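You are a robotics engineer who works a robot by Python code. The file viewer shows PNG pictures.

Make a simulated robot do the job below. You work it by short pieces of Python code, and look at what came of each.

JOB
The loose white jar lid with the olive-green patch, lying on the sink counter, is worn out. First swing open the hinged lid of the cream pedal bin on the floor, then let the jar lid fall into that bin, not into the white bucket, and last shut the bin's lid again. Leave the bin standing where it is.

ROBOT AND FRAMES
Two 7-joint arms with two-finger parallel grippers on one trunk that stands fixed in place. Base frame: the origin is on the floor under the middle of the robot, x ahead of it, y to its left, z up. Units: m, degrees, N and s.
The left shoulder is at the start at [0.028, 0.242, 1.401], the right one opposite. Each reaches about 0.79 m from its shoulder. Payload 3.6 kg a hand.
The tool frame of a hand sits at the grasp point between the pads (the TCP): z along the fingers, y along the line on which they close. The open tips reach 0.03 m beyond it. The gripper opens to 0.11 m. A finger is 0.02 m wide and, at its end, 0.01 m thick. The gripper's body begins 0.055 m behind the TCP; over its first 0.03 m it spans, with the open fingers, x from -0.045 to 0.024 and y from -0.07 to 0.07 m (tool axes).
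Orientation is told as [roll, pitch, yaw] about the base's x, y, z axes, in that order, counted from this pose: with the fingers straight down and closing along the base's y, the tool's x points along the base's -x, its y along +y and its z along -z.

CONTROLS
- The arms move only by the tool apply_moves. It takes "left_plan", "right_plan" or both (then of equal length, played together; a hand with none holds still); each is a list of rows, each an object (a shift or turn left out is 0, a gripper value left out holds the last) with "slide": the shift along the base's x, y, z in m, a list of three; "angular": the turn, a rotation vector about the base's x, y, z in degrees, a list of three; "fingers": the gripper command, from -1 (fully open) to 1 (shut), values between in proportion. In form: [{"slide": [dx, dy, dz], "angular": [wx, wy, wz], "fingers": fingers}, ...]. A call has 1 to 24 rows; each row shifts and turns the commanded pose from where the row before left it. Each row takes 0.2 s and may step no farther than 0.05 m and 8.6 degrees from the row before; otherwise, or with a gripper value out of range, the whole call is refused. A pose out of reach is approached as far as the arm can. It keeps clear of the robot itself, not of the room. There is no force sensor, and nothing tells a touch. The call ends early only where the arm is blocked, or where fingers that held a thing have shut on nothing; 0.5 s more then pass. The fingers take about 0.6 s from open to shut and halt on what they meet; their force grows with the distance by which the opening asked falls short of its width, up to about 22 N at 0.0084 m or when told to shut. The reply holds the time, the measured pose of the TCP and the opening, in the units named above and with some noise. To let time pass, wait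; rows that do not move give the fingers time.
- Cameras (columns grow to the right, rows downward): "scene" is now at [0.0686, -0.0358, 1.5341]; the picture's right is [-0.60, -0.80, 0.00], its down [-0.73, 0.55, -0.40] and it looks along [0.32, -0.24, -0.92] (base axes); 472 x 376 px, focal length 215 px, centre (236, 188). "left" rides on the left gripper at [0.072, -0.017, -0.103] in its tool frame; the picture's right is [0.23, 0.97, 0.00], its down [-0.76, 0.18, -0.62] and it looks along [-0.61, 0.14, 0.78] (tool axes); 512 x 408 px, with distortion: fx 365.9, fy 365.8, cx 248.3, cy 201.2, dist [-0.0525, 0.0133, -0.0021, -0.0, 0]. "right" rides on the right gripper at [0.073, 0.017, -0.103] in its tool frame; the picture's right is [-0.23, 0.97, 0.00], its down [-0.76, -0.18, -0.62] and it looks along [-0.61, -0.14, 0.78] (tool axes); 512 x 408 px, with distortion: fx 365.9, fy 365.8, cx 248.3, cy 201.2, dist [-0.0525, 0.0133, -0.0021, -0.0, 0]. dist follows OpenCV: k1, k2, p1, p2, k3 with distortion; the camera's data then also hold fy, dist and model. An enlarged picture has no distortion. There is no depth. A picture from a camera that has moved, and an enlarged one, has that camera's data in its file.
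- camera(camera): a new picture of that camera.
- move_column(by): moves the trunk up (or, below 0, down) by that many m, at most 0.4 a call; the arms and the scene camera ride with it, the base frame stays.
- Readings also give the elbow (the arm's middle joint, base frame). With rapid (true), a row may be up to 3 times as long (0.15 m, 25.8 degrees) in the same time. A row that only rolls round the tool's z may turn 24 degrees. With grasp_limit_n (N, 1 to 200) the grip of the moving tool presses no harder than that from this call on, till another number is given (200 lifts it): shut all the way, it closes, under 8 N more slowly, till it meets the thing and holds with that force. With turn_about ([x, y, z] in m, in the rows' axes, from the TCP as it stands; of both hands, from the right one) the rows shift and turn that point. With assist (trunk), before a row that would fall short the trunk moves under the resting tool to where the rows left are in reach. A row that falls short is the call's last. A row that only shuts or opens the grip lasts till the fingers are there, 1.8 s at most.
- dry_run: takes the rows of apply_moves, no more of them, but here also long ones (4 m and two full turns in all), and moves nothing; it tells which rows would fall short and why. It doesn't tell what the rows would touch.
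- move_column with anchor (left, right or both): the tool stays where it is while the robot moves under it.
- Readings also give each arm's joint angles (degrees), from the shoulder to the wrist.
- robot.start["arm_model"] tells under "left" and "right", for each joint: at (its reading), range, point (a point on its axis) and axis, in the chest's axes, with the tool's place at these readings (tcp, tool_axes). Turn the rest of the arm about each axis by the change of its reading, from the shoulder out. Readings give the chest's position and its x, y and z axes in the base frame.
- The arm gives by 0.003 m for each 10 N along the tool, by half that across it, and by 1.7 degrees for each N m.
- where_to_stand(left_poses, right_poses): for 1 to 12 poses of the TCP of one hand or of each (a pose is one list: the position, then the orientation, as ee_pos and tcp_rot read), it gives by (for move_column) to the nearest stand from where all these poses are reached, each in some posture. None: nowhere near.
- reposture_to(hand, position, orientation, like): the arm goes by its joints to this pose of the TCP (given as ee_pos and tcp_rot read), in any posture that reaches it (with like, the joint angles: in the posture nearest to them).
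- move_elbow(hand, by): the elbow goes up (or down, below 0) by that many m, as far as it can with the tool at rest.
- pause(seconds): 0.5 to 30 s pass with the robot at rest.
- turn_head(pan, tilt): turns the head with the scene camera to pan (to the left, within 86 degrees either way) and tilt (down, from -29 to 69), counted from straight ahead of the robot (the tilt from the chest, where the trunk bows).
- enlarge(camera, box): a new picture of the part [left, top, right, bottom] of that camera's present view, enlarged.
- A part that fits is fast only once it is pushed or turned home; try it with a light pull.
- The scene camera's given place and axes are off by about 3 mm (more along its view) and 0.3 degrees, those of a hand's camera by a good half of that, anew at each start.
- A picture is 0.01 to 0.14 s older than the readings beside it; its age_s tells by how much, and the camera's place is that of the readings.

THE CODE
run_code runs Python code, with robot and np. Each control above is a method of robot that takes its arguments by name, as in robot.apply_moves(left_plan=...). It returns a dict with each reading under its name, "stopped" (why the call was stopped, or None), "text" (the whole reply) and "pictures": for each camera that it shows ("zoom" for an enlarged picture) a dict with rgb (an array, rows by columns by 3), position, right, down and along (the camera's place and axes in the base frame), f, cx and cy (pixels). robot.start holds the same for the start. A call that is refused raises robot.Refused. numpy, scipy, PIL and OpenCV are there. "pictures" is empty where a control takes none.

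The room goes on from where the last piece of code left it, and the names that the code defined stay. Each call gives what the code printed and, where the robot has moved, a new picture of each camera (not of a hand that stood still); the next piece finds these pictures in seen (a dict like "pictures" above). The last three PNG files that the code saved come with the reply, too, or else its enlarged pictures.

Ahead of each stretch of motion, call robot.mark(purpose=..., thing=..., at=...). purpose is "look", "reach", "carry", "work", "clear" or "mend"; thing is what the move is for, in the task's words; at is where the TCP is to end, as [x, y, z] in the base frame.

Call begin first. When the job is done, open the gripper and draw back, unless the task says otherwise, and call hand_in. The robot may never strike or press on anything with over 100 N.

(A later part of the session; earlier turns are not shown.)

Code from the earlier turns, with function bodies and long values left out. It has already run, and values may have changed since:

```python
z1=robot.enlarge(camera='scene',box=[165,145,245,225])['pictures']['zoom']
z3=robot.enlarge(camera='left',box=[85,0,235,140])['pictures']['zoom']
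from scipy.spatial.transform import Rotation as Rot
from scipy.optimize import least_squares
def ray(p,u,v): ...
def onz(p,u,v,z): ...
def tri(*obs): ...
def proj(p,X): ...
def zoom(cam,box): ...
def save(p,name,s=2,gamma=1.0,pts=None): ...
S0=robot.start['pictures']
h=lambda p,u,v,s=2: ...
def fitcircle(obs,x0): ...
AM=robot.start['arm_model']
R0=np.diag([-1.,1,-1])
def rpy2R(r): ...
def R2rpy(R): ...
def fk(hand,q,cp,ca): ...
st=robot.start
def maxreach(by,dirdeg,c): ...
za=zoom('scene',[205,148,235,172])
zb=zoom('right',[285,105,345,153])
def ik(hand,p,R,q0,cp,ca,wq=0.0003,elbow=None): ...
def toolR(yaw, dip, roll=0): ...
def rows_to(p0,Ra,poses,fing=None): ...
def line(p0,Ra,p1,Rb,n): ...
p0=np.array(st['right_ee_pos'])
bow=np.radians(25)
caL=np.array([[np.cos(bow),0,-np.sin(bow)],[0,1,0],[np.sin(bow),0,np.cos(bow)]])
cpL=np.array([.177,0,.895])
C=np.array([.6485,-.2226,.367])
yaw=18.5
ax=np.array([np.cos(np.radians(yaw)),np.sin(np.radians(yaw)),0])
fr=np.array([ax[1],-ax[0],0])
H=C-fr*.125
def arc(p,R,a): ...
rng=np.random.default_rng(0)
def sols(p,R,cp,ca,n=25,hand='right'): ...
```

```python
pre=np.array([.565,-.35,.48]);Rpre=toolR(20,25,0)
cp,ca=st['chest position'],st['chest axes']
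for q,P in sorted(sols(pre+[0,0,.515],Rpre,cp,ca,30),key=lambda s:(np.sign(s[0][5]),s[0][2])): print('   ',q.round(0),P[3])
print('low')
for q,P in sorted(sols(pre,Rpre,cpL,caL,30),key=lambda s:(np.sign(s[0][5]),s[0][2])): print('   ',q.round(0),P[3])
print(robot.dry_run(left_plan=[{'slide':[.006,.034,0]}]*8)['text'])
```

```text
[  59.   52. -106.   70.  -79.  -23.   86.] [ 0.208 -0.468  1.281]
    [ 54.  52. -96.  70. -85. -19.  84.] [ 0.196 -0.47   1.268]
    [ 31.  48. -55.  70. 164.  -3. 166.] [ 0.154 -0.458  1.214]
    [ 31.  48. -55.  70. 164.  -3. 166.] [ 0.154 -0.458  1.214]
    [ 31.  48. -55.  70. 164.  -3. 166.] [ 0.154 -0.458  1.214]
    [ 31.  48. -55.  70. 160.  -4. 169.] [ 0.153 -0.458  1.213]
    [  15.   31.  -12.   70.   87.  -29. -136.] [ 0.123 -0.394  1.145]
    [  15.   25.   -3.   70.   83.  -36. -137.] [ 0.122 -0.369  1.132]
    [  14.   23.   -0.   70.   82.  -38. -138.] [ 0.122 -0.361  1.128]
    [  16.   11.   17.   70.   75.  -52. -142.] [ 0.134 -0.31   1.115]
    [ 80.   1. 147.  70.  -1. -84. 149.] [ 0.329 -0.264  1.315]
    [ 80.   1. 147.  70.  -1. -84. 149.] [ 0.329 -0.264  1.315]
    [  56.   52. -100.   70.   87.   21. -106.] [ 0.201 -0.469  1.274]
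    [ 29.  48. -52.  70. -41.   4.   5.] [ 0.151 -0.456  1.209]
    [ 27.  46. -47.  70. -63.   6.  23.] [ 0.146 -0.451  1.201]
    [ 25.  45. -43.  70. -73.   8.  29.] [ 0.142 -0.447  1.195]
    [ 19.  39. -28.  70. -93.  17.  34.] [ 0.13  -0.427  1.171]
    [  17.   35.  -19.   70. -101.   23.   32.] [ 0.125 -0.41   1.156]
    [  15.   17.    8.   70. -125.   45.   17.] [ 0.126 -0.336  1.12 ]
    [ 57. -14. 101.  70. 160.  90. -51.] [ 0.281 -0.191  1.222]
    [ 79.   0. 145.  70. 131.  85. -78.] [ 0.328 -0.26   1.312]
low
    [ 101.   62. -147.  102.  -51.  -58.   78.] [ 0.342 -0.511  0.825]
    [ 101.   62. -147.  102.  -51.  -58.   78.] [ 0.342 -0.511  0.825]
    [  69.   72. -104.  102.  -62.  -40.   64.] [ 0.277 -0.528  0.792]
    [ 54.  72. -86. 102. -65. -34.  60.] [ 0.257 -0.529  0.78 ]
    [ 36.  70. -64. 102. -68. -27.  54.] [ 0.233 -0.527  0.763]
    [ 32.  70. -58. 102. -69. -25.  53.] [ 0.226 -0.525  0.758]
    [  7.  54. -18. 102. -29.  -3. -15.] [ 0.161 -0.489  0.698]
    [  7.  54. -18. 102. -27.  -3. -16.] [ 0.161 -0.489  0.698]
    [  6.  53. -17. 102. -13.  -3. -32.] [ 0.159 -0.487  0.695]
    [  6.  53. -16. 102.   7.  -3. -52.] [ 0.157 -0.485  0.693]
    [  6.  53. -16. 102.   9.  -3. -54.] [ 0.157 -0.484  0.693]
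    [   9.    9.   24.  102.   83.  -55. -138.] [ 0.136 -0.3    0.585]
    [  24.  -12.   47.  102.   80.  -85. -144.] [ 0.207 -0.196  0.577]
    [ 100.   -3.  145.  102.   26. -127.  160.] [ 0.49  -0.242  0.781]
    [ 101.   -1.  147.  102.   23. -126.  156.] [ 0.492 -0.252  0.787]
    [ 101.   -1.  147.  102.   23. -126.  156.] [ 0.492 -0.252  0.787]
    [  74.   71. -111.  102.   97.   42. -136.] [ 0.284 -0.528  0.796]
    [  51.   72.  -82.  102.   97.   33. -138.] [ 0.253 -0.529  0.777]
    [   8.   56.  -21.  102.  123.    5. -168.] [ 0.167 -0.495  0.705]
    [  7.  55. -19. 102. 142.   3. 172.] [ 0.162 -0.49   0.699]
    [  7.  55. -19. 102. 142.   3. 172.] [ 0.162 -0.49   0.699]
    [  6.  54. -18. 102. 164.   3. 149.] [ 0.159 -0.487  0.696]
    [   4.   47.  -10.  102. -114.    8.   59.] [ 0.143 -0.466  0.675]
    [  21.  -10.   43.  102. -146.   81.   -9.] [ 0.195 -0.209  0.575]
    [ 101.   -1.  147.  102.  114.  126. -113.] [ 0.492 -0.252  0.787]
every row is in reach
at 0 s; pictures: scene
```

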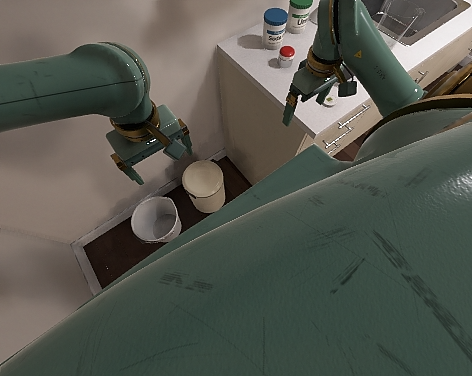

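```python
def sim(poses,q0,cp,ca,eb=None,show=1):
    q=np.array(q0,float);out=[]
    for i,(p,R) in enumerate(poses):
        q,P,e,ea=ik('right',p,R,q,cp,ca,elbow=eb);out.append(q)
        if show and (i%show==0 or i==len(poses)-1): print(i,p,q.round(0),'elb',P[3],'err %.3f %.1f'%(e,ea))
    return q
pre=np.array([.58,-.20,.54]);Rpre=toolR(10,50,230)
print(R2rpy(Rpre),Rpre[:,0])
Rpre=toolR(10,50,130);print(R2rpy(Rpre),Rpre[:,0])
q=sim(line(p0,R0,pre+[0,0,.515],Rpre,12),st['right_joint angles'],cp,ca,show=4)
q[0]+=25
q=sim([(pre,Rpre)],q,cpL,caL)
g0=C+fr*.138-ax*.045
q1=sim(line(pre,Rpre,g0-ax*.04+[0,0,.015],toolR(19,18,180),12)+[(g0,toolR(19,15,180))],q,cpL,caL,show=3)
for ps in (0,20,40):
    print('psi',ps)
    sim([arc(g0,toolR(19+ps*a/105,15*(1-a/105),180),a) for a in range(0,106,5)],q1,cpL,caL,show=3)
```

```text
[  28.341   29.499 -122.394] [0.466 0.735 0.492]
[ 28.341 -29.499 -37.606] [-0.69   0.531 -0.492]
0 [ 0.311 -0.401  1.119] [ -1.  43.  13. 125. 159. 162. 127.] elb [ 0.049 -0.457  1.176] err 0.000 0.0
4 [ 0.409 -0.328  1.096] [ 13.  19.   7. 116. 147. 147. 138.] elb [ 0.114 -0.345  1.119] err 0.000 0.0
8 [ 0.507 -0.255  1.072] [ 21.  -6.  12. 103. 146. 114. 154.] elb [ 0.158 -0.214  1.118] err 0.000 0.0
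11 [ 0.58  -0.2    1.055] [ 27. -17.  17.  87. 150.  84. 170.] elb [ 0.184 -0.156  1.143] err 0.000 0.0
0 [ 0.58 -0.2   0.54] [ 20. -21.   9. 124. 149.  95. 163.] elb [ 0.2   -0.134  0.593] err 0.000 0.0
0 [ 0.583 -0.215  0.527] [ 20. -21.  14. 122. 158.  90. 164.] elb [ 0.199 -0.138  0.591] err 0.000 0.0
3 [ 0.591 -0.26   0.487] [ 28. -23.  31. 114. 164.  93. 158.] elb [ 0.237 -0.133  0.596] err 0.009 7.6
6 [ 0.598 -0.305  0.448] [ 61. -23.  89.  89. 164. 110. 108.] elb [ 0.371 -0.146  0.646] err 0.023 6.2
9 [ 0.606 -0.35   0.408] [ 74. -14. 118.  78. 155. 110.  96.] elb [ 0.421 -0.193  0.675] err 0.000 0.0
12 [ 0.65  -0.368  0.367] [ 69.   2. 127.  43. 162.  94. 100.] elb [ 0.398 -0.277  0.651] err 0.000 0.0
psi 0
0 [ 0.65  -0.368  0.367] [ 69.   2. 127.  43. 162.  94. 100.] elb [ 0.398 -0.277  0.651] err 0.000 0.0
3 [ 0.647 -0.359  0.435] [ 76. -11. 120.  72. 164. 109.  87.] elb [ 0.427 -0.207  0.679] err 0.000 0.0
6 [ 0.638 -0.334  0.498] [ 81. -21. 118.  91. 164. 118.  73.] elb [ 0.436 -0.151  0.708] err 0.000 0.0
9 [ 0.625 -0.295  0.553] [ 98. -23. 137. 106. 145. 134.  38.] elb [ 0.472 -0.138  0.783] err 0.000 0.0
12 [ 0.608 -0.243  0.595] [108. -23. 147. 115. 126. 151.   2.] elb [ 0.483 -0.134  0.827] err 0.012 3.2
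15 [ 0.588 -0.183  0.621] [112. -23. 147. 117. 103. 164. -28.] elb [ 0.486 -0.134  0.846] err 0.050 11.1
18 [ 0.566 -0.118  0.63 ] [114. -23. 147. 116.  91. 164. -48.] elb [ 0.488 -0.134  0.858] err 0.091 19.9
21 [ 0.545 -0.054  0.621] [108. -23. 147. 106.  86. 164. -67.] elb [ 0.484 -0.134  0.829] err 0.130 27.1
psi 20
0 [ 0.65  -0.368  0.367] [ 69.   2. 127.  43. 162.  94. 100.] elb [ 0.398 -0.277  0.651] err 0.000 0.0
3 [ 0.647 -0.359  0.435] [ 75. -10. 117.  71. 162. 110.  88.] elb [ 0.424 -0.211  0.676] err 0.000 0.0
6 [ 0.638 -0.334  0.498] [ 76. -22. 109.  90. 164. 119.  79.] elb [ 0.422 -0.15   0.692] err 0.000 0.0
9 [ 0.625 -0.295  0.553] [ 99. -23. 132. 107. 136. 133.  39.] elb [ 0.473 -0.139  0.786] err 0.000 0.0
12 [ 0.608 -0.243  0.595] [114. -23. 147. 119. 124. 137.   9.] elb [ 0.488 -0.134  0.86 ] err 0.005 1.4
15 [ 0.588 -0.183  0.621] [118. -23. 147. 124. 104. 148. -17.] elb [ 0.489 -0.134  0.88 ] err 0.043 10.8
18 [ 0.566 -0.118  0.63 ] [120. -23. 147. 126.  87. 158. -43.] elb [ 0.489 -0.134  0.886] err 0.087 20.4
21 [ 0.545 -0.054  0.621] [117. -23. 147. 124.  76. 164. -65.] elb [ 0.489 -0.134  0.873] err 0.136 29.8
psi 40
0 [ 0.65  -0.368  0.367] [ 69.   2. 127.  43. 162.  94. 100.] elb [ 0.398 -0.277  0.651] err 0.000 0.0
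3 [ 0.647 -0.359  0.435] [ 74. -10. 115.  70. 160. 112.  88.] elb [ 0.422 -0.215  0.673] err 0.000 0.0
6 [ 0.638 -0.334  0.498] [ 74. -21. 104.  90. 159. 122.  79.] elb [ 0.419 -0.157  0.685] err 0.000 0.0
9 [ 0.625 -0.295  0.553] [ 99. -23. 127. 107. 127. 133.  41.] elb [ 0.475 -0.141  0.789] err 0.000 0.0
12 [ 0.608 -0.243  0.595] [121. -23. 147. 122. 120. 122.  17.] elb [ 0.489 -0.134  0.892] err 0.000 0.0
15 [ 0.588 -0.183  0.621] [127. -23. 147. 127. 108. 122.   2.] elb [ 0.487 -0.134  0.926] err 0.041 10.2
18 [ 0.566 -0.118  0.63 ] [130. -23. 147. 130.  98. 124. -12.] elb [ 0.485 -0.134  0.939] err 0.092 21.4
21 [ 0.545 -0.054  0.621] [128. -23. 147. 131.  93. 127. -27.] elb [ 0.486 -0.134  0.93 ] err 0.148 32.9
at 0 s; pictures: none, as the robot has not moved
```

```python
for eb in (np.array([.3,-.7,.7]),np.array([.2,-.6,.5])):
  print('=====',eb)
  q=sim(line(p0,R0,pre+[0,0,.515],Rpre,12),st['right_joint angles'],cp,ca,eb=eb+[-.1,0,.5],show=4)
  q[0]+=25
  q=sim([(pre,Rpre)],q,cpL,caL,eb=eb)
  q1=sim(line(pre,Rpre,g0-ax*.04+[0,0,.015],toolR(19,18,180),12)+[(g0,toolR(19,15,180))],q,cpL,caL,eb=eb,show=3)
  for ps in (0,20,40):
    print('psi',ps)
    sim([arc(g0,toolR(19+ps*a/105,15*(1-a/105),180),a) for a in range(0,106,5)],q1,cpL,caL,eb=eb,show=3)
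```

```text
===== [ 0.3 -0.7  0.7]
0 [ 0.311 -0.401  1.119] [ -1.  43.  13. 125. 161. 160. 129.] elb [ 0.048 -0.459  1.178] err 0.000 0.0
4 [ 0.409 -0.328  1.096] [ 12.  28.   1. 116. 164. 137. 155.] elb [ 0.107 -0.389  1.137] err 0.000 0.0
8 [ 0.507 -0.255  1.072] [ 19.   9.  -2. 103. 160. 110. 172.] elb [ 0.15  -0.291  1.118] err 0.000 0.0
11 [ 0.58  -0.2    1.055] [ 26. -15.  14.  87. 151.  84. 172.] elb [ 0.182 -0.165  1.139] err 0.000 0.0
0 [ 0.58 -0.2   0.54] [ 19. -13.   4. 124. 152.  95. 172.] elb [ 0.194 -0.174  0.581] err 0.000 0.0
0 [ 0.583 -0.215  0.527] [ 19. -14.   9. 122. 160.  90. 172.] elb [ 0.19  -0.173  0.581] err 0.000 0.0
3 [ 0.591 -0.26   0.487] [ 28. -23.  31. 114. 164.  93. 158.] elb [ 0.237 -0.133  0.596] err 0.009 7.6
6 [ 0.598 -0.305  0.448] [ 61. -23.  89.  89. 164. 110. 108.] elb [ 0.371 -0.146  0.646] err 0.023 6.2
9 [ 0.606 -0.35   0.408] [ 82.  -8. 132.  78. 143. 111.  85.] elb [ 0.447 -0.219  0.702] err 0.000 0.0
12 [ 0.65  -0.368  0.367] [ 74.   8. 147.  43. 143.  94.  92.] elb [ 0.411 -0.3    0.668] err 0.000 0.0
psi 0
0 [ 0.65  -0.368  0.367] [ 74.   8. 147.  43. 143.  94.  92.] elb [ 0.411 -0.3    0.668] err 0.000 0.0
3 [ 0.647 -0.359  0.435] [ 89.   1. 147.  72. 137. 112.  67.] elb [ 0.463 -0.263  0.726] err 0.000 0.0
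6 [ 0.638 -0.334  0.498] [ 98.  -6. 147.  91. 133. 125.  45.] elb [ 0.486 -0.225  0.773] err 0.000 0.0
9 [ 0.625 -0.295  0.553] [105. -15. 147. 106. 133. 137.  25.] elb [ 0.49  -0.173  0.808] err 0.000 0.0
12 [ 0.608 -0.243  0.595] [108. -23. 147. 115. 126. 151.   2.] elb [ 0.483 -0.134  0.827] err 0.012 3.2
15 [ 0.588 -0.183  0.621] [112. -23. 147. 117. 103. 164. -28.] elb [ 0.486 -0.134  0.846] err 0.050 11.1
18 [ 0.566 -0.118  0.63 ] [114. -23. 147. 116.  91. 164. -48.] elb [ 0.488 -0.134  0.858] err 0.091 19.9
21 [ 0.545 -0.054  0.621] [108. -23. 147. 106.  86. 164. -67.] elb [ 0.484 -0.134  0.829] err 0.130 27.1
psi 20
0 [ 0.65  -0.368  0.367] [ 74.   8. 147.  43. 143.  94.  92.] elb [ 0.411 -0.3    0.668] err 0.000 0.0
3 [ 0.647 -0.359  0.435] [ 89.   2. 147.  71. 133. 112.  67.] elb [ 0.463 -0.27   0.728] err 0.000 0.0
6 [ 0.638 -0.334  0.498] [100.  -4. 147.  90. 125. 124.  43.] elb [ 0.49  -0.238  0.782] err 0.000 0.0
9 [ 0.625 -0.295  0.553] [109. -12. 147. 107. 122. 133.  24.] elb [ 0.499 -0.191  0.828] err 0.000 0.0
12 [ 0.608 -0.243  0.595] [114. -23. 147. 119. 124. 137.   9.] elb [ 0.488 -0.134  0.86 ] err 0.005 1.4
15 [ 0.588 -0.183  0.621] [118. -23. 147. 124. 104. 148. -17.] elb [ 0.489 -0.134  0.88 ] err 0.043 10.8
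18 [ 0.566 -0.118  0.63 ] [120. -23. 147. 126.  87. 158. -43.] elb [ 0.489 -0.134  0.886] err 0.087 20.4
21 [ 0.545 -0.054  0.621] [117. -23. 147. 124.  76. 164. -65.] elb [ 0.489 -0.134  0.873] err 0.136 29.8
psi 40
0 [ 0.65  -0.368  0.367] [ 74.   8. 147.  43. 143.  94.  92.] elb [ 0.411 -0.3    0.668] err 0.000 0.0
3 [ 0.647 -0.359  0.435] [ 89.   4. 147.  70. 129. 112.  66.] elb [ 0.463 -0.277  0.729] err 0.000 0.0
6 [ 0.638 -0.334  0.498] [102.  -1. 147.  90. 118. 122.  43.] elb [ 0.493 -0.251  0.791] err 0.000 0.0
9 [ 0.625 -0.295  0.553] [113.  -9. 147. 107. 114. 125.  25.] elb [ 0.504 -0.209  0.85 ] err 0.000 0.0
12 [ 0.608 -0.243  0.595] [121. -23. 147. 122. 120. 122.  17.] elb [ 0.49  -0.136  0.894] err 0.000 0.0
15 [ 0.588 -0.183  0.621] [127. -23. 147. 127. 108. 122.   2.] elb [ 0.487 -0.134  0.926] err 0.041 10.2
18 [ 0.566 -0.118  0.63 ] [130. -23. 147. 130.  98. 124. -12.] elb [ 0.485 -0.134  0.939] err 0.092 21.4
21 [ 0.545 -0.054  0.621] [128. -23. 147. 131.  93. 127. -27.] elb [ 0.486 -0.134  0.93 ] err 0.148 32.9
===== [ 0.2 -0.6  0.5]
0 [ 0.311 -0.401  1.119] [ -1.  43.  13. 125. 159. 163. 126.] elb [ 0.049 -0.456  1.175] err 0.000 0.0
4 [ 0.409 -0.328  1.096] [ 12.  24.   4. 116. 156. 142. 147.] elb [ 0.11  -0.368  1.128] err 0.000 0.0
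8 [ 0.507 -0.255  1.072] [ 19.   9.  -2. 103. 160. 110. 172.] elb [ 0.15  -0.291  1.117] err 0.000 0.0
11 [ 0.58  -0.2    1.055] [ 26. -15.  14.  87. 151.  84. 172.] elb [ 0.182 -0.165  1.139] err 0.000 0.0
0 [ 0.58 -0.2   0.54] [ 19. -13.   4. 124. 152.  95. 172.] elb [ 0.194 -0.174  0.581] err 0.000 0.0
0 [ 0.583 -0.215  0.527] [ 19. -14.   9. 122. 160.  90. 172.] elb [ 0.19  -0.173  0.581] err 0.000 0.0
3 [ 0.591 -0.26   0.487] [ 28. -23.  31. 114. 164.  93. 158.] elb [ 0.237 -0.133  0.596] err 0.009 7.6
6 [ 0.598 -0.305  0.448] [ 61. -23.  89.  89. 164. 110. 108.] elb [ 0.371 -0.146  0.646] err 0.023 6.2
9 [ 0.606 -0.35   0.408] [ 71. -15. 113.  78. 160. 109. 100.] elb [ 0.409 -0.186  0.665] err 0.000 0.0
12 [ 0.65  -0.368  0.367] [ 68.   2. 125.  43. 164.  94. 101.] elb [ 0.396 -0.275  0.649] err 0.000 0.0
psi 0
0 [ 0.65  -0.368  0.367] [ 68.   2. 125.  43. 164.  94. 101.] elb [ 0.396 -0.275  0.649] err 0.000 0.0
3 [ 0.647 -0.359  0.435] [ 76. -11. 120.  72. 164. 109.  87.] elb [ 0.427 -0.207  0.679] err 0.000 0.0
6 [ 0.638 -0.334  0.498] [ 81. -21. 118.  91. 164. 118.  73.] elb [ 0.436 -0.151  0.708] err 0.000 0.0
9 [ 0.625 -0.295  0.553] [ 98. -23. 137. 106. 145. 134.  38.] elb [ 0.472 -0.138  0.783] err 0.000 0.0
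12 [ 0.608 -0.243  0.595] [108. -23. 147. 115. 126. 151.   2.] elb [ 0.483 -0.134  0.827] err 0.012 3.2
15 [ 0.588 -0.183  0.621] [112. -23. 147. 117. 103. 164. -28.] elb [ 0.486 -0.134  0.846] err 0.050 11.1
18 [ 0.566 -0.118  0.63 ] [114. -23. 147. 116.  91. 164. -48.] elb [ 0.488 -0.134  0.858] err 0.091 19.9
21 [ 0.545 -0.054  0.621] [108. -23. 147. 106.  86. 164. -67.] elb [ 0.484 -0.134  0.829] err 0.130 27.1
psi 20
0 [ 0.65  -0.368  0.367] [ 68.   2. 125.  43. 164.  94. 101.] elb [ 0.396 -0.275  0.649] err 0.000 0.0
3 [ 0.647 -0.359  0.435] [ 74. -11. 116.  71. 164. 110.  89.] elb [ 0.421 -0.209  0.673] err 0.000 0.0
6 [ 0.638 -0.334  0.498] [ 76. -22. 109.  90. 164. 119.  79.] elb [ 0.422 -0.15   0.691] err 0.000 0.0
9 [ 0.625 -0.295  0.553] [ 99. -23. 132. 107. 136. 133.  39.] elb [ 0.473 -0.139  0.786] err 0.000 0.0
12 [ 0.608 -0.243  0.595] [114. -23. 147. 119. 124. 137.   9.] elb [ 0.488 -0.134  0.859] err 0.005 1.4
15 [ 0.588 -0.183  0.621] [118. -23. 147. 124. 104. 148. -17.] elb [ 0.489 -0.134  0.88 ] err 0.043 10.8
18 [ 0.566 -0.118  0.63 ] [120. -23. 147. 126.  87. 158. -43.] elb [ 0.489 -0.134  0.886] err 0.087 20.4
21 [ 0.545 -0.054  0.621] [117. -23. 147. 124.  76. 164. -65.] elb [ 0.489 -0.134  0.873] err 0.136 29.8
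psi 40
0 [ 0.65  -0.368  0.367] [ 68.   2. 125.  43. 164.  94. 101.] elb [ 0.396 -0.275  0.649] err 0.000 0.0
3 [ 0.647 -0.359  0.435] [ 72. -10. 112.  70. 164. 111.  91.] elb [ 0.416 -0.211  0.667] err 0.000 0.0
6 [ 0.638 -0.334  0.498] [ 71. -21.  99.  90. 164. 120.  84.] elb [ 0.407 -0.154  0.674] err 0.000 0.0
9 [ 0.625 -0.295  0.553] [ 99. -23. 127. 107. 127. 133.  41.] elb [ 0.475 -0.141  0.789] err 0.000 0.0
12 [ 0.608 -0.243  0.595] [121. -23. 147. 122. 120. 122.  17.] elb [ 0.489 -0.134  0.892] err 0.000 0.0
15 [ 0.588 -0.183  0.621] [127. -23. 147. 127. 108. 122.   2.] elb [ 0.487 -0.134  0.926] err 0.041 10.2
18 [ 0.566 -0.118  0.63 ] [130. -23. 147. 130.  98. 124. -12.] elb [ 0.485 -0.134  0.939] err 0.092 21.4
21 [ 0.545 -0.054  0.621] [128. -23. 147. 131.  93. 127. -27.] elb [ 0.486 -0.134  0.93 ] err 0.148 32.9
at 0 s; pictures: none, as the robot has not moved
```

```python
from scipy.optimize import brentq
m=AM['right'];A_=[np.array(a)/np.linalg.norm(a) for a in m['axis']];P_=[np.array(p) for p in m['point']];at=np.array(m['at']);RG=np.array(m['range'])
RV=lambda a,t:Rot.from_rotvec(a*np.radians(t)).as_matrix()
wrap=lambda a:(a+180)%360-180
def ang(a,u,v):
    u=u-a*(a@u);v=v-a*(a@v);return np.degrees(np.arctan2(a@np.cross(u,v),u@v))
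def three(a1,a2,a3,R):
    t=R@a3;c=a1@a2
    al=(c*(a2@a3)-a1@t)/(c*c-1);be=(c*(a1@t)-a2@a3)/(c*c-1);cr=np.cross(a1,a2)
    g2=(1-al*al-be*be-2*al*be*c)/(cr@cr)
    if g2<0:return []
    out=[]
    for s in(1,-1):
        z=al*a1+be*a2+s*np.sqrt(g2)*cr;t2=ang(a2,a3,z);t1=ang(a1,z,t)
        Rr=(RV(a1,t1)@RV(a2,t2)).T@R;t3=np.degrees(Rot.from_matrix(Rr).as_rotvec()@a3);out.append(np.array([t1,t2,t3]))
    return out
def frame(u,v):
    u=u/np.linalg.norm(u);v=v-u*(u@v);v/=np.linalg.norm(v);return np.c_[u,v,np.cross(u,v)]
def aik(p,R,sw,cp,ca):
    Cc=np.array(ca).T;w=Cc.T@(p-R[:,2]*.19-cp)-P_[1];Rc=Cc.T@R
    wf=lambda q4:RV(A_[3],q4-at[3])@(P_[5]-P_[3])+P_[3]-P_[1]
    try:q4=brentq(lambda q:np.linalg.norm(wf(q))-np.linalg.norm(w),11,144)
    except ValueError:return []
    u=w/np.linalg.norm(w);o=frame(u,np.array([0,-1.,0]))[:,1];dn=np.cross(u,o)
    Rs=frame(w,dn*np.cos(np.radians(sw))+o*np.sin(np.radians(sw)))@frame(wf(q4),P_[3]-P_[1]).T
    out=[]
    for s in three(*A_[:3],Rs):
        qs=wrap(s+at[:3])
        if (qs<RG[:3,0]).any() or (qs>RG[:3,1]).any() or qs[1]>100:continue
        Rw=(Rs@RV(A_[3],q4-at[3])).T@Rc@np.array(m['tool_axes'])
        for t in three(*A_[4:],Rw): out.append(np.r_[qs,q4,wrap(t+at[4:])])
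    return out
def table(lbl,p,R,cp,ca,br=1):
    s='%-8s'%lbl
    for sw in (0,20,40,60,80,100):
        o=[q for q in aik(p,R,sw,np.array(cp),ca) if q[5]*br>0]
        if not o: s+=' |      --         ';continue
        q=o[0];bad=((q<RG[:,0])|(q>RG[:,1])).any()
        s+=' |%s%4d%4d%5d %.2f'%('*' if bad else ' ',*q[4:],fk('right',q,cp,ca)[0][3][1])
    print(s)
for roll,ps in ((180,0),(180,25),(180,45),(0,0)):
    print('roll',roll,'psi',ps)
    pre=np.array([.48,-.34,.40]);Rpre=toolR(19,10,roll)
    table('high',pre+[0,0,.515],Rpre,cp,ca);table('low',pre,Rpre,cpL,caL)
    for a in range(0,106,15): table(a,*arc(g0,toolR(19+ps*a/105,15,roll),a),cpL,caL)
```

```text
roll 180 psi 0
high     |  -65  43  137 -0.32 |  -34  35  125 -0.36 |    0  34  106 -0.40 |   31  39   87 -0.42 |   53  48   75 -0.44 |   69  60   68 -0.44
low      |  -54  45  129 -0.33 |  -21  38  111 -0.38 |   13  39   86 -0.43 |   39  49   66 -0.47 |   55  64   53 -0.49 |   65  80   45 -0.49
0        |  -65  47  133 -0.34 |  -37  41  125 -0.37 |   -7  39  112 -0.39 |   20  41   99 -0.41 |   43  48   88 -0.42 |   62  56   81 -0.42
15       |  -85  33  150 -0.33 |  -52  20  139 -0.38 |    6  16   96 -0.42 |   52  24   60 -0.46 |   72  38   47 -0.47 |   84  52   43 -0.47
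30       | -111  28  166 -0.31 |*-106  11 -176 -0.38 |  106   6  -13 -0.43 |   97  23    0 -0.48 |   98  40    4 -0.50 |  100  57    8 -0.50
45       |*-139  27  178 -0.28 |*-170  16 -132 -0.36 |  138  20  -70 -0.43 |  118  35  -44 -0.48 |  111  51  -32 -0.50 |  108  67  -25 -0.50
60       |*-165  26 -175 -0.25 |  158  25 -127 -0.34 |  131  35  -93 -0.41 |  119  49  -75 -0.46 |  112  66  -64 -0.49 |  110  82  -57 -0.49
75       |* 170  23 -173 -0.22 |  135  31 -131 -0.30 |  118  46 -111 -0.38 |  110  63 -100 -0.43 |  106  80  -93 -0.46 |  103  98  -88 -0.46
90       |  139  15 -164 -0.18 |  111  32 -134 -0.26 |  102  51 -125 -0.33 |   98  71 -121 -0.38 |   95  90 -118 -0.41 |   93 110 -116 -0.41
105      |   69  10 -114 -0.14 |   82  31 -128 -0.22 |   84  51 -132 -0.28 |   84  72 -134 -0.33 |   84  93 -136 -0.35 |   83 115 -138 -0.35
roll 180 psi 25
high     |  -65  43  137 -0.32 |  -34  35  125 -0.36 |    0  34  106 -0.40 |   31  39   87 -0.42 |   53  48   75 -0.44 |   69  60   68 -0.44
low      |  -54  45  129 -0.33 |  -21  38  111 -0.38 |   13  39   86 -0.43 |   39  49   66 -0.47 |   55  64   53 -0.49 |   65  80   45 -0.49
0        |  -65  47  133 -0.34 |  -37  41  125 -0.37 |   -7  39  112 -0.39 |   20  41   99 -0.41 |   43  48   88 -0.42 |   62  56   81 -0.42
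15       |  -88  38  150 -0.33 |  -59  25  143 -0.38 |  -10  18  111 -0.43 |   40  23   72 -0.46 |   65  35   55 -0.48 |   79  50   49 -0.48
30       | -116  38  164 -0.32 |*-105  21  177 -0.38 |  -99   4 -166 -0.44 |   94  12    8 -0.48 |   95  30   12 -0.50 |   97  47   15 -0.50
45       |*-142  44  172 -0.30 | -147  30 -160 -0.37 |*-172  21 -117 -0.44 |  147  23  -66 -0.49 |  125  35  -37 -0.52 |  116  50  -22 -0.52
60       |*-168  52  172 -0.26 |*-177  44 -159 -0.35 |* 167  42 -128 -0.42 |  151  45  -99 -0.48 |  138  53  -77 -0.51 |  130  64  -59 -0.51
75       |* 166  58  168 -0.22 |  156  59 -167 -0.31 |  147  63 -145 -0.39 |  140  70 -126 -0.45 |  135  79 -109 -0.48 |  132  88  -94 -0.48
90       |  139  57  165 -0.17 |* 130  68 -177 -0.26 |  124  80 -163 -0.33 |  121  93 -151 -0.38 |  120 105 -140 -0.41 |  121 116 -128 -0.41
105      |  111  50  170 -0.13 |* 105  69  178 -0.20 |* 102  87 -176 -0.26 |* 100 105 -172 -0.30 |   99 123 -168 -0.33 |  101 140 -163 -0.33
roll 180 psi 45
high     |  -65  43  137 -0.32 |  -34  35  125 -0.36 |    0  34  106 -0.40 |   31  39   87 -0.42 |   53  48   75 -0.44 |   69  60   68 -0.44
low      |  -54  45  129 -0.33 |  -21  38  111 -0.38 |   13  39   86 -0.43 |   39  49   66 -0.47 |   55  64   53 -0.49 |   65  80   45 -0.49
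0        |  -65  47  133 -0.34 |  -37  41  125 -0.37 |   -7  39  112 -0.39 |   20  41   99 -0.41 |   43  48   88 -0.42 |   62  56   81 -0.42
15       |  -90  42  149 -0.34 |  -63  29  144 -0.39 |  -20  21  120 -0.43 |   29  23   83 -0.46 |   58  34   62 -0.48 |   74  48   54 -0.48
30       | -119  47  162 -0.33 |*-105  30  173 -0.39 |* -90  12  179 -0.45 |   69   4   36 -0.49 |   88  22   22 -0.51 |   92  39   23 -0.51
45       | -145  58  167 -0.31 |*-142  43 -172 -0.38 | -148  29 -144 -0.45 |*-175  20  -99 -0.50 |  144  24  -48 -0.52 |  124  36  -21 -0.52
60       |*-172  73  164 -0.27 |*-171  63 -173 -0.36 |*-174  54 -148 -0.43 |* 176  49 -121 -0.49 |* 164  48  -93 -0.52 |  151  51  -68 -0.52
75       |  157  87  156 -0.22 |* 158  85  176 -0.31 |  158  84 -163 -0.39 |  159  83 -142 -0.45 |  158  82 -122 -0.48 |  158  81 -101 -0.48
90       |  125  93  148 -0.17 |  125 103  161 -0.25 |* 126 112  175 -0.32 |  131 118 -169 -0.37 |  139 120 -151 -0.40 |  149 118 -131 -0.40
105      |   98  90  149 -0.12 |   96 109  152 -0.18 |   96 128  154 -0.24 |   96 146  158 -0.28 |  101 160  165 -0.30 |* 119 159 -173 -0.30
roll 0 psi 0
high     |  -65  43  -42 -0.32 |  -34  35  -54 -0.36 |    0  34  -73 -0.40 |   31  39  -92 -0.42 |   53  48 -104 -0.44 |   69  60 -111 -0.44
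low      |  -54  45  -50 -0.33 |  -21  38  -68 -0.38 |   13  39  -93 -0.43 |   39  49 -113 -0.47 |   55  64 -126 -0.49 |   65  80 -134 -0.49
0        |  -65  47  -46 -0.34 |  -37  41  -54 -0.37 |   -7  39  -67 -0.39 |   20  41  -80 -0.41 |   43  48  -91 -0.42 |   62  56  -98 -0.42
15       |  -85  33  -29 -0.33 |  -52  20  -40 -0.38 |    6  16  -83 -0.42 |   52  24 -119 -0.46 |   72  38 -132 -0.47 |   84  52 -136 -0.47
30       | -111  28  -13 -0.31 | -106  11    3 -0.38 |  106   6  166 -0.43 |*  97  23 -179 -0.48 |*  98  40 -175 -0.50 |  100  57 -171 -0.50
45       | -139  27   -1 -0.28 |*-170  16   47 -0.36 |  138  20  109 -0.43 |  118  35  135 -0.48 |  111  51  147 -0.50 |  108  67  154 -0.50
60       |*-165  26    4 -0.25 |  158  25   52 -0.34 |  131  35   86 -0.41 |  119  49  104 -0.46 |  112  66  115 -0.49 |  110  82  122 -0.49
75       |* 170  23    6 -0.22 |  135  31   48 -0.30 |  118  46   68 -0.38 |  110  63   79 -0.43 |  106  80   86 -0.46 |  103  98   91 -0.46
90       |  139  15   15 -0.18 |  111  32   45 -0.26 |  102  51   54 -0.33 |   98  71   58 -0.38 |   95  90   61 -0.41 |   93 110   63 -0.41
105      |   69  10   65 -0.14 |   82  31   51 -0.22 |   84  51   47 -0.28 |   84  72   45 -0.33 |   84  93   43 -0.35 |   83 115   41 -0.35
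at 0 s; pictures: none, as the robot has not moved
```

```python
pre=np.array([.48,-.36,.40]);Rpre=toolR(10,12,180)
for sw in (40,55):
    qt=[q for q in aik(pre+[0,0,.515],Rpre,sw,np.array(cp),ca) if q[5]>0][0];print(qt)
    qs=np.array(st['right_joint angles'])
    for s in np.linspace(0,1,9):
        P,R=fk('right',qs+(qt-qs)*s,cp,ca);print(P[3],P[5],P[7],P[7]+R@[.073,.017,-.103])
for a in range(0,106,15): table(a,*arc(g0,toolR(10,12,180),a),cpL,caL)
print(R2rpy(Rpre))
```

```text
[  4.993  33.374 -28.252  62.6    23.656  26.104  90.317]
[ 0.03  -0.475  1.194] [ 0.287 -0.418  1.315] [ 0.287 -0.417  1.125] [ 0.214 -0.401  1.228]
[ 0.035 -0.467  1.185] [ 0.308 -0.425  1.272] [ 0.316 -0.503  1.099] [ 0.238 -0.452  1.185]
[ 0.04  -0.458  1.177] [ 0.324 -0.429  1.226] [ 0.335 -0.574  1.103] [ 0.254 -0.499  1.167]
[ 0.045 -0.449  1.169] [ 0.333 -0.428  1.177] [ 0.358 -0.61   1.129] [ 0.273 -0.525  1.172]
[ 0.05  -0.44   1.161] [ 0.337 -0.423  1.128] [ 0.396 -0.602  1.154] [ 0.304 -0.519  1.182]
[ 0.055 -0.431  1.154] [ 0.335 -0.416  1.08 ] [ 0.444 -0.554  1.154] [ 0.344 -0.478  1.177]
[ 0.061 -0.421  1.147] [ 0.327 -0.408  1.034] [ 0.485 -0.48   1.11 ] [ 0.38  -0.413  1.136]
[ 0.066 -0.411  1.141] [ 0.314 -0.4    0.992] [ 0.501 -0.407  1.025] [ 0.393 -0.347  1.057]
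[ 0.071 -0.401  1.136] [ 0.297 -0.392  0.955] [ 0.48  -0.36   0.915] [ 0.372 -0.305  0.953]
[ 10.506  39.402 -44.539  62.6    47.17   32.538  74.774]
[ 0.03  -0.475  1.194] [ 0.287 -0.418  1.315] [ 0.287 -0.417  1.125] [ 0.214 -0.401  1.228]
[ 0.038 -0.469  1.187] [ 0.311 -0.42   1.27 ] [ 0.317 -0.489  1.094] [ 0.239 -0.447  1.185]
[ 0.045 -0.463  1.181] [ 0.329 -0.417  1.222] [ 0.341 -0.549  1.086] [ 0.26  -0.489  1.164]
[ 0.053 -0.456  1.176] [ 0.339 -0.411  1.172] [ 0.371 -0.583  1.097] [ 0.287 -0.513  1.163]
[ 0.061 -0.449  1.17 ] [ 0.343 -0.404  1.122] [ 0.411 -0.582  1.112] [ 0.323 -0.508  1.168]
[ 0.068 -0.443  1.166] [ 0.339 -0.397  1.074] [ 0.456 -0.543  1.111] [ 0.364 -0.469  1.16 ]
[ 0.075 -0.436  1.161] [ 0.329 -0.392  1.03 ] [ 0.492 -0.478  1.078] [ 0.396 -0.407  1.122]
[ 0.083 -0.429  1.158] [ 0.315 -0.39   0.989] [ 0.503 -0.408  1.009] [ 0.401 -0.343  1.049]
[ 0.09  -0.423  1.154] [ 0.297 -0.392  0.955] [ 0.48  -0.36   0.915] [ 0.372 -0.305  0.953]
0        |  -48  38  124 -0.32 |  -17  35  110 -0.35 |   14  36   94 -0.38 |   40  42   81 -0.40 |   60  50   73 -0.41 |   77  60   69 -0.41
15       |  -60  24  132 -0.32 |  -10  17  100 -0.37 |   41  22   59 -0.41 |   66  35   42 -0.44 |   80  49   36 -0.46 |   89  64   34 -0.46
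30       |  -82  16  143 -0.30 |   19   5   60 -0.36 |   77  20    7 -0.42 |   86  37    3 -0.46 |   91  54    2 -0.49 |   96  71    4 -0.49
45       | -112  12  159 -0.28 |  115   7  -54 -0.35 |   98  25  -35 -0.42 |   97  44  -30 -0.47 |   97  62  -27 -0.49 |   98  80  -24 -0.49
60       | -143   9  171 -0.25 |  118  15  -81 -0.33 |  102  33  -64 -0.40 |   98  52  -59 -0.45 |   96  71  -56 -0.48 |   96  90  -53 -0.48
75       |*-169   5  177 -0.22 |  105  19  -94 -0.30 |   96  39  -86 -0.37 |   93  59  -83 -0.43 |   92  80  -82 -0.46 |   90 100  -82 -0.46
90       |   25   2  -39 -0.18 |   84  21  -98 -0.26 |   85  42 -102 -0.33 |   85  63 -103 -0.39 |   85  84 -105 -0.41 |   83 106 -107 -0.41
105      |   -7  12  -33 -0.15 |   55  23  -94 -0.23 |   70  42 -110 -0.29 |   75  63 -117 -0.34 |   77  84 -122 -0.36 |   77 106 -126 -0.36
[ 78.   0. -80.]
at 0 s; pictures: none, as the robot has not moved
```

```python
def show(r):
    global last
    last=r;print(r['text'])
robot.mark(purpose='clear',thing='left hand out of the swing of the pedal bin lid',at=[0.39,0.223,1.152])
w=np.array([.5,.9,1,1,1,1,.9,.5]);w/=w.sum()
r=robot.apply_moves(left_plan=[{'slide':[.046*k,.272*k,0]} for k in w]);print(r['stopped'],r['left_ee_pos'],r['left_elbow'])
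robot.mark(purpose='reach',thing='tab of the hinged lid of the cream pedal bin',at=[.48,-.36,.40])
r=robot.reposture_to(hand='right',position=[.48,-.36,.915],orientation=[78.,0.,-80.],like=[float(v) for v in qt]);show(r)
if r['stopped'] is None and r['right_elbow'][1]>-.45:
    r=robot.move_column(by=-.35);show(r)
```

```text
None [0.3911, 0.2242, 1.1537] [0.2454, 0.4687, 1.3985]
time: 5.9
left_ee_pos: [0.3912, 0.2242, 1.1538]
left_tcp_rot: [0.0, 0.0, 0.0]
left_grip_width: 0.1097
left_joint angles: [92.6, 51.5, -102.5, 116.2, 114.2, -95.0, 93.6]
left_elbow: [0.2454, 0.4687, 1.3985]
right_ee_pos: [0.4801, -0.3605, 0.9141]
right_tcp_rot: [77.8, 0.1, -80.1]
right_grip_width: 0.11
right_joint angles: [10.4, 39.1, -44.0, 62.7, 46.9, 32.1, 74.9]
right_elbow: [0.0912, -0.422, 1.1544]
trunk travel left (down, up): [-0.515, 0.248]
chest position: [0.0091, -0.0007, 1.4019]
chest axes: [[0.9997, 0.0, -0.0236], [0.0, 1.0, 0.0], [0.0236, 0.0, 0.9997]]
head pan, tilt: [-36.8, 66.2]
time: 10.7
left_ee_pos: [0.3916, 0.2234, 0.8035]
left_tcp_rot: [0.0, -0.1, -0.1]
left_grip_width: 0.1097
left_joint angles: [102.4, 60.2, -97.2, 137.7, 111.4, -101.4, 109.5]
left_elbow: [0.3035, 0.4977, 1.0319]
right_ee_pos: [0.481, -0.3591, 0.5653]
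right_tcp_rot: [77.8, 0.2, -80.0]
right_grip_width: 0.11
right_joint angles: [3.8, 42.2, -29.1, 80.3, 45.4, 32.5, 68.3]
right_elbow: [0.0947, -0.4398, 0.8086]
trunk travel left (down, up): [-0.165, 0.598]
chest position: [0.106, -0.0001, 1.0519]
chest axes: [[0.956, 0.0, -0.2935], [0.0, 1.0, 0.0001], [0.2935, -0.0001, 0.956]]
head pan, tilt: [-36.8, 66.2]
at 11 s; pictures: scene, right, left
```

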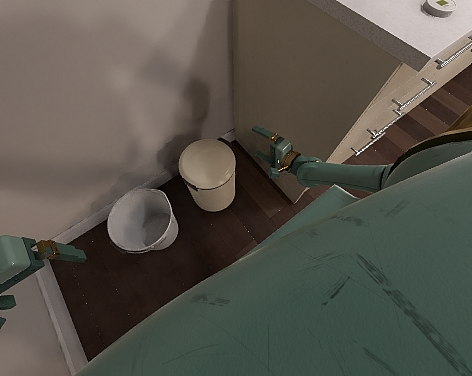

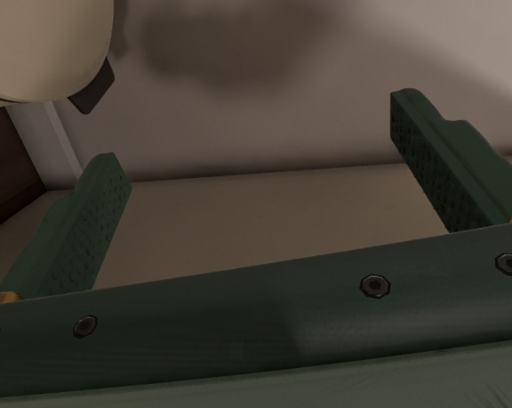

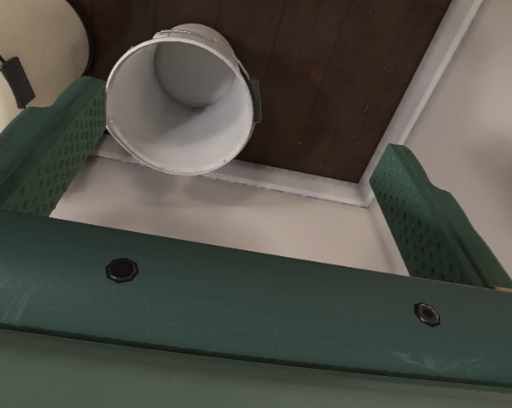

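```python
S1=dict(seen)
y1=zoom('right',[0,0,150,120]);y2=zoom('left',[0,30,100,110]);y3=zoom('scene',[165,135,255,215]);y4=zoom('scene',[400,0,472,58])
r=robot.move_column(by=-.165);show(r)
save(y1,'a.png',2,.6);save(y2,'b.png',2,.6);save(y3,'c.png',2,.6)
```

```text
time: 13.3
left_ee_pos: [0.4008, 0.2254, 0.6002]
left_tcp_rot: [0.0, 9.7, -0.2]
left_grip_width: 0.1097
left_joint angles: [104.5, 62.2, -95.0, 143.1, 111.6, -103.7, 113.9]
left_elbow: [0.3677, 0.5061, 0.8259]
right_ee_pos: [0.4807, -0.3594, 0.3997]
right_tcp_rot: [77.7, -0.1, -80.0]
right_grip_width: 0.11
right_joint angles: [2.7, 43.8, -23.4, 88.5, 42.6, 38.8, 64.1]
right_elbow: [0.1155, -0.449, 0.6582]
trunk travel left (down, up): [0.0, 0.763]
chest position: [0.1861, -0.0003, 0.8867]
chest axes: [[0.8557, 0.0, -0.5175], [0.0, 1.0, 0.0], [0.5175, 0.0, 0.8557]]
head pan, tilt: [-36.8, 66.2]
at 13 s; pictures: scene, right, left, a.png, b.png, c.png
```

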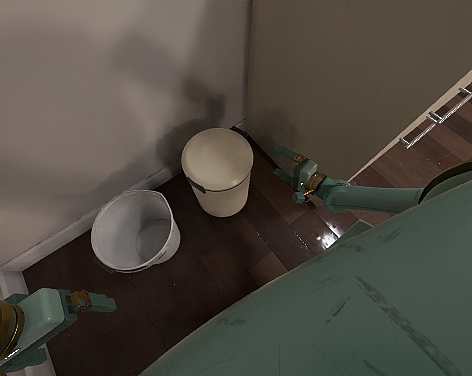

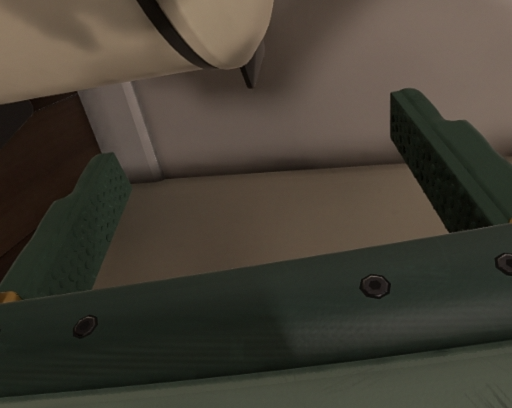

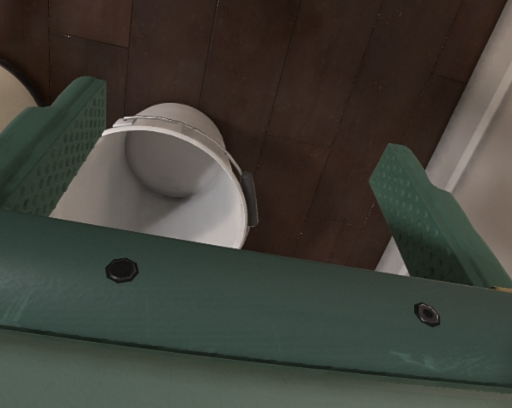

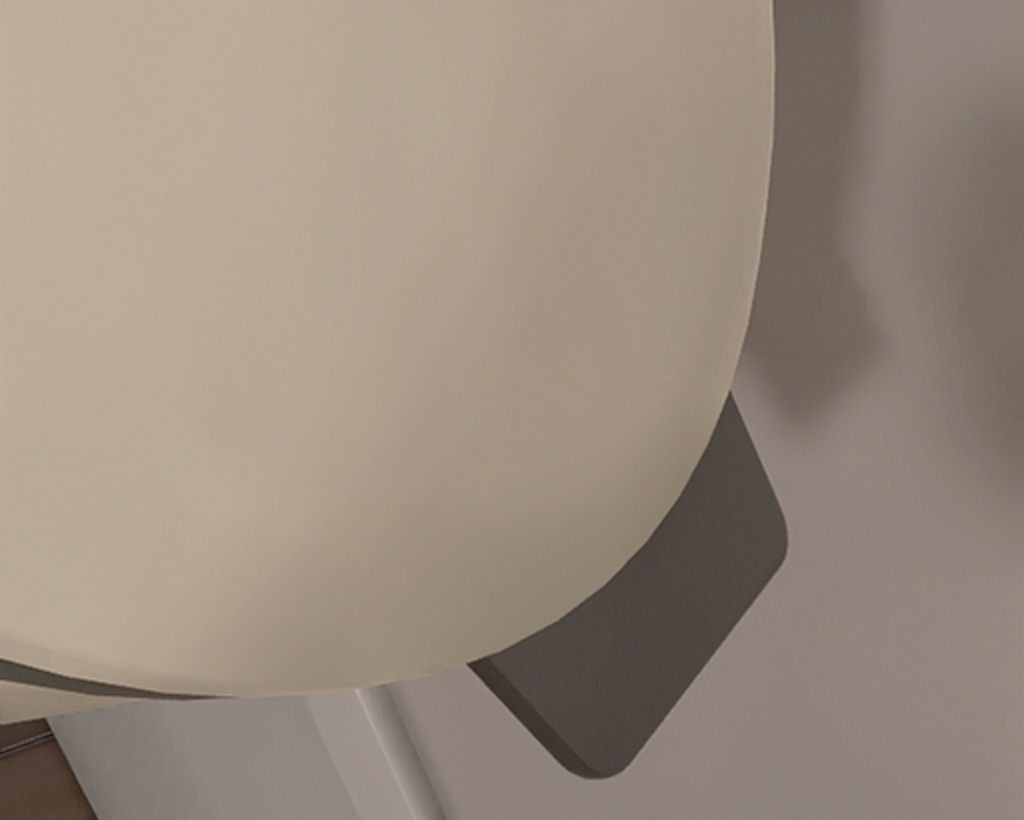

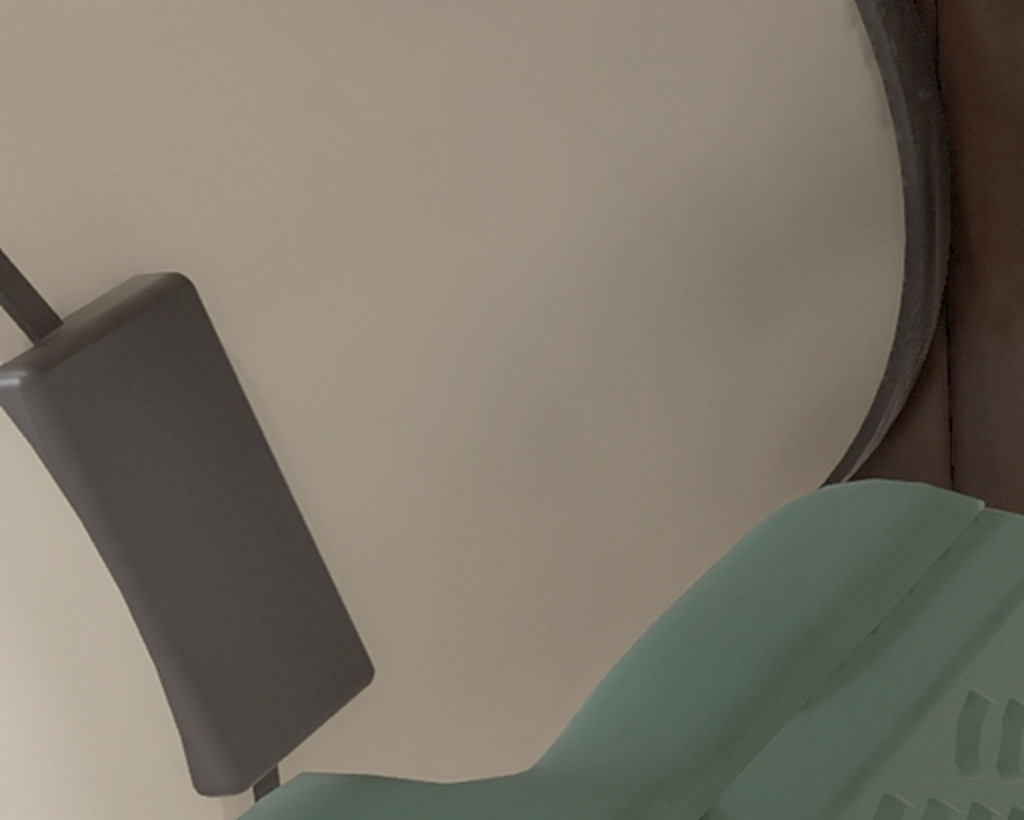

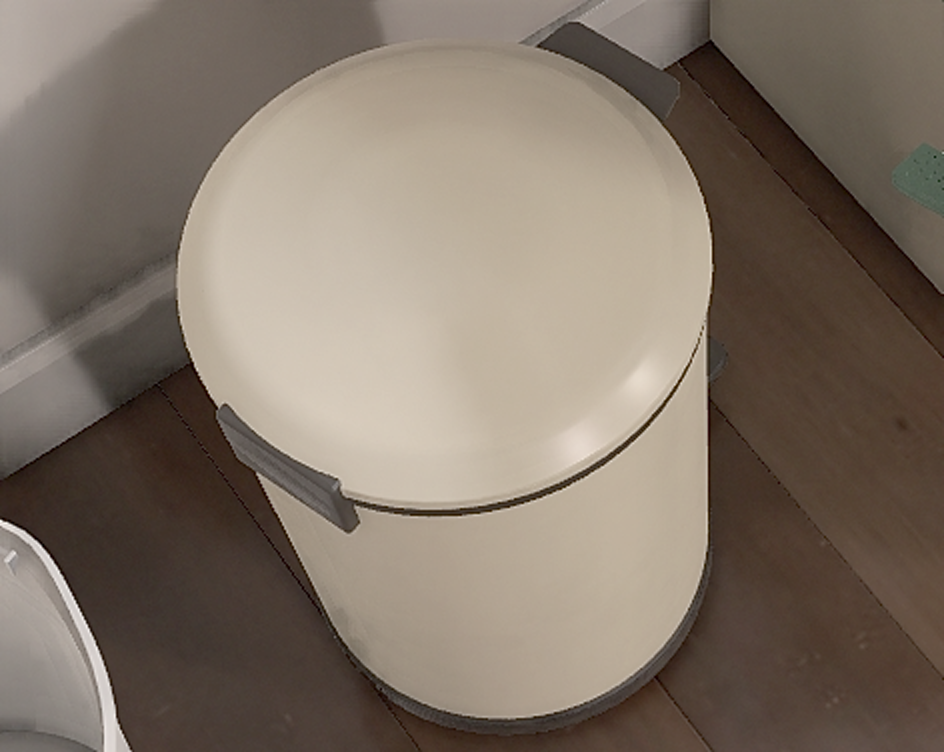

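```python
S2=dict(seen)
x1=zoom('right',[190,10,300,98]);x2=zoom('scene',[170,115,270,195])
save(x1,'a.png',2,.5);save(x2,'b.png',2,.6);save(y4,'c.png',2,1)
```

```text
at 13 s; pictures: a.png, b.png, c.png
```

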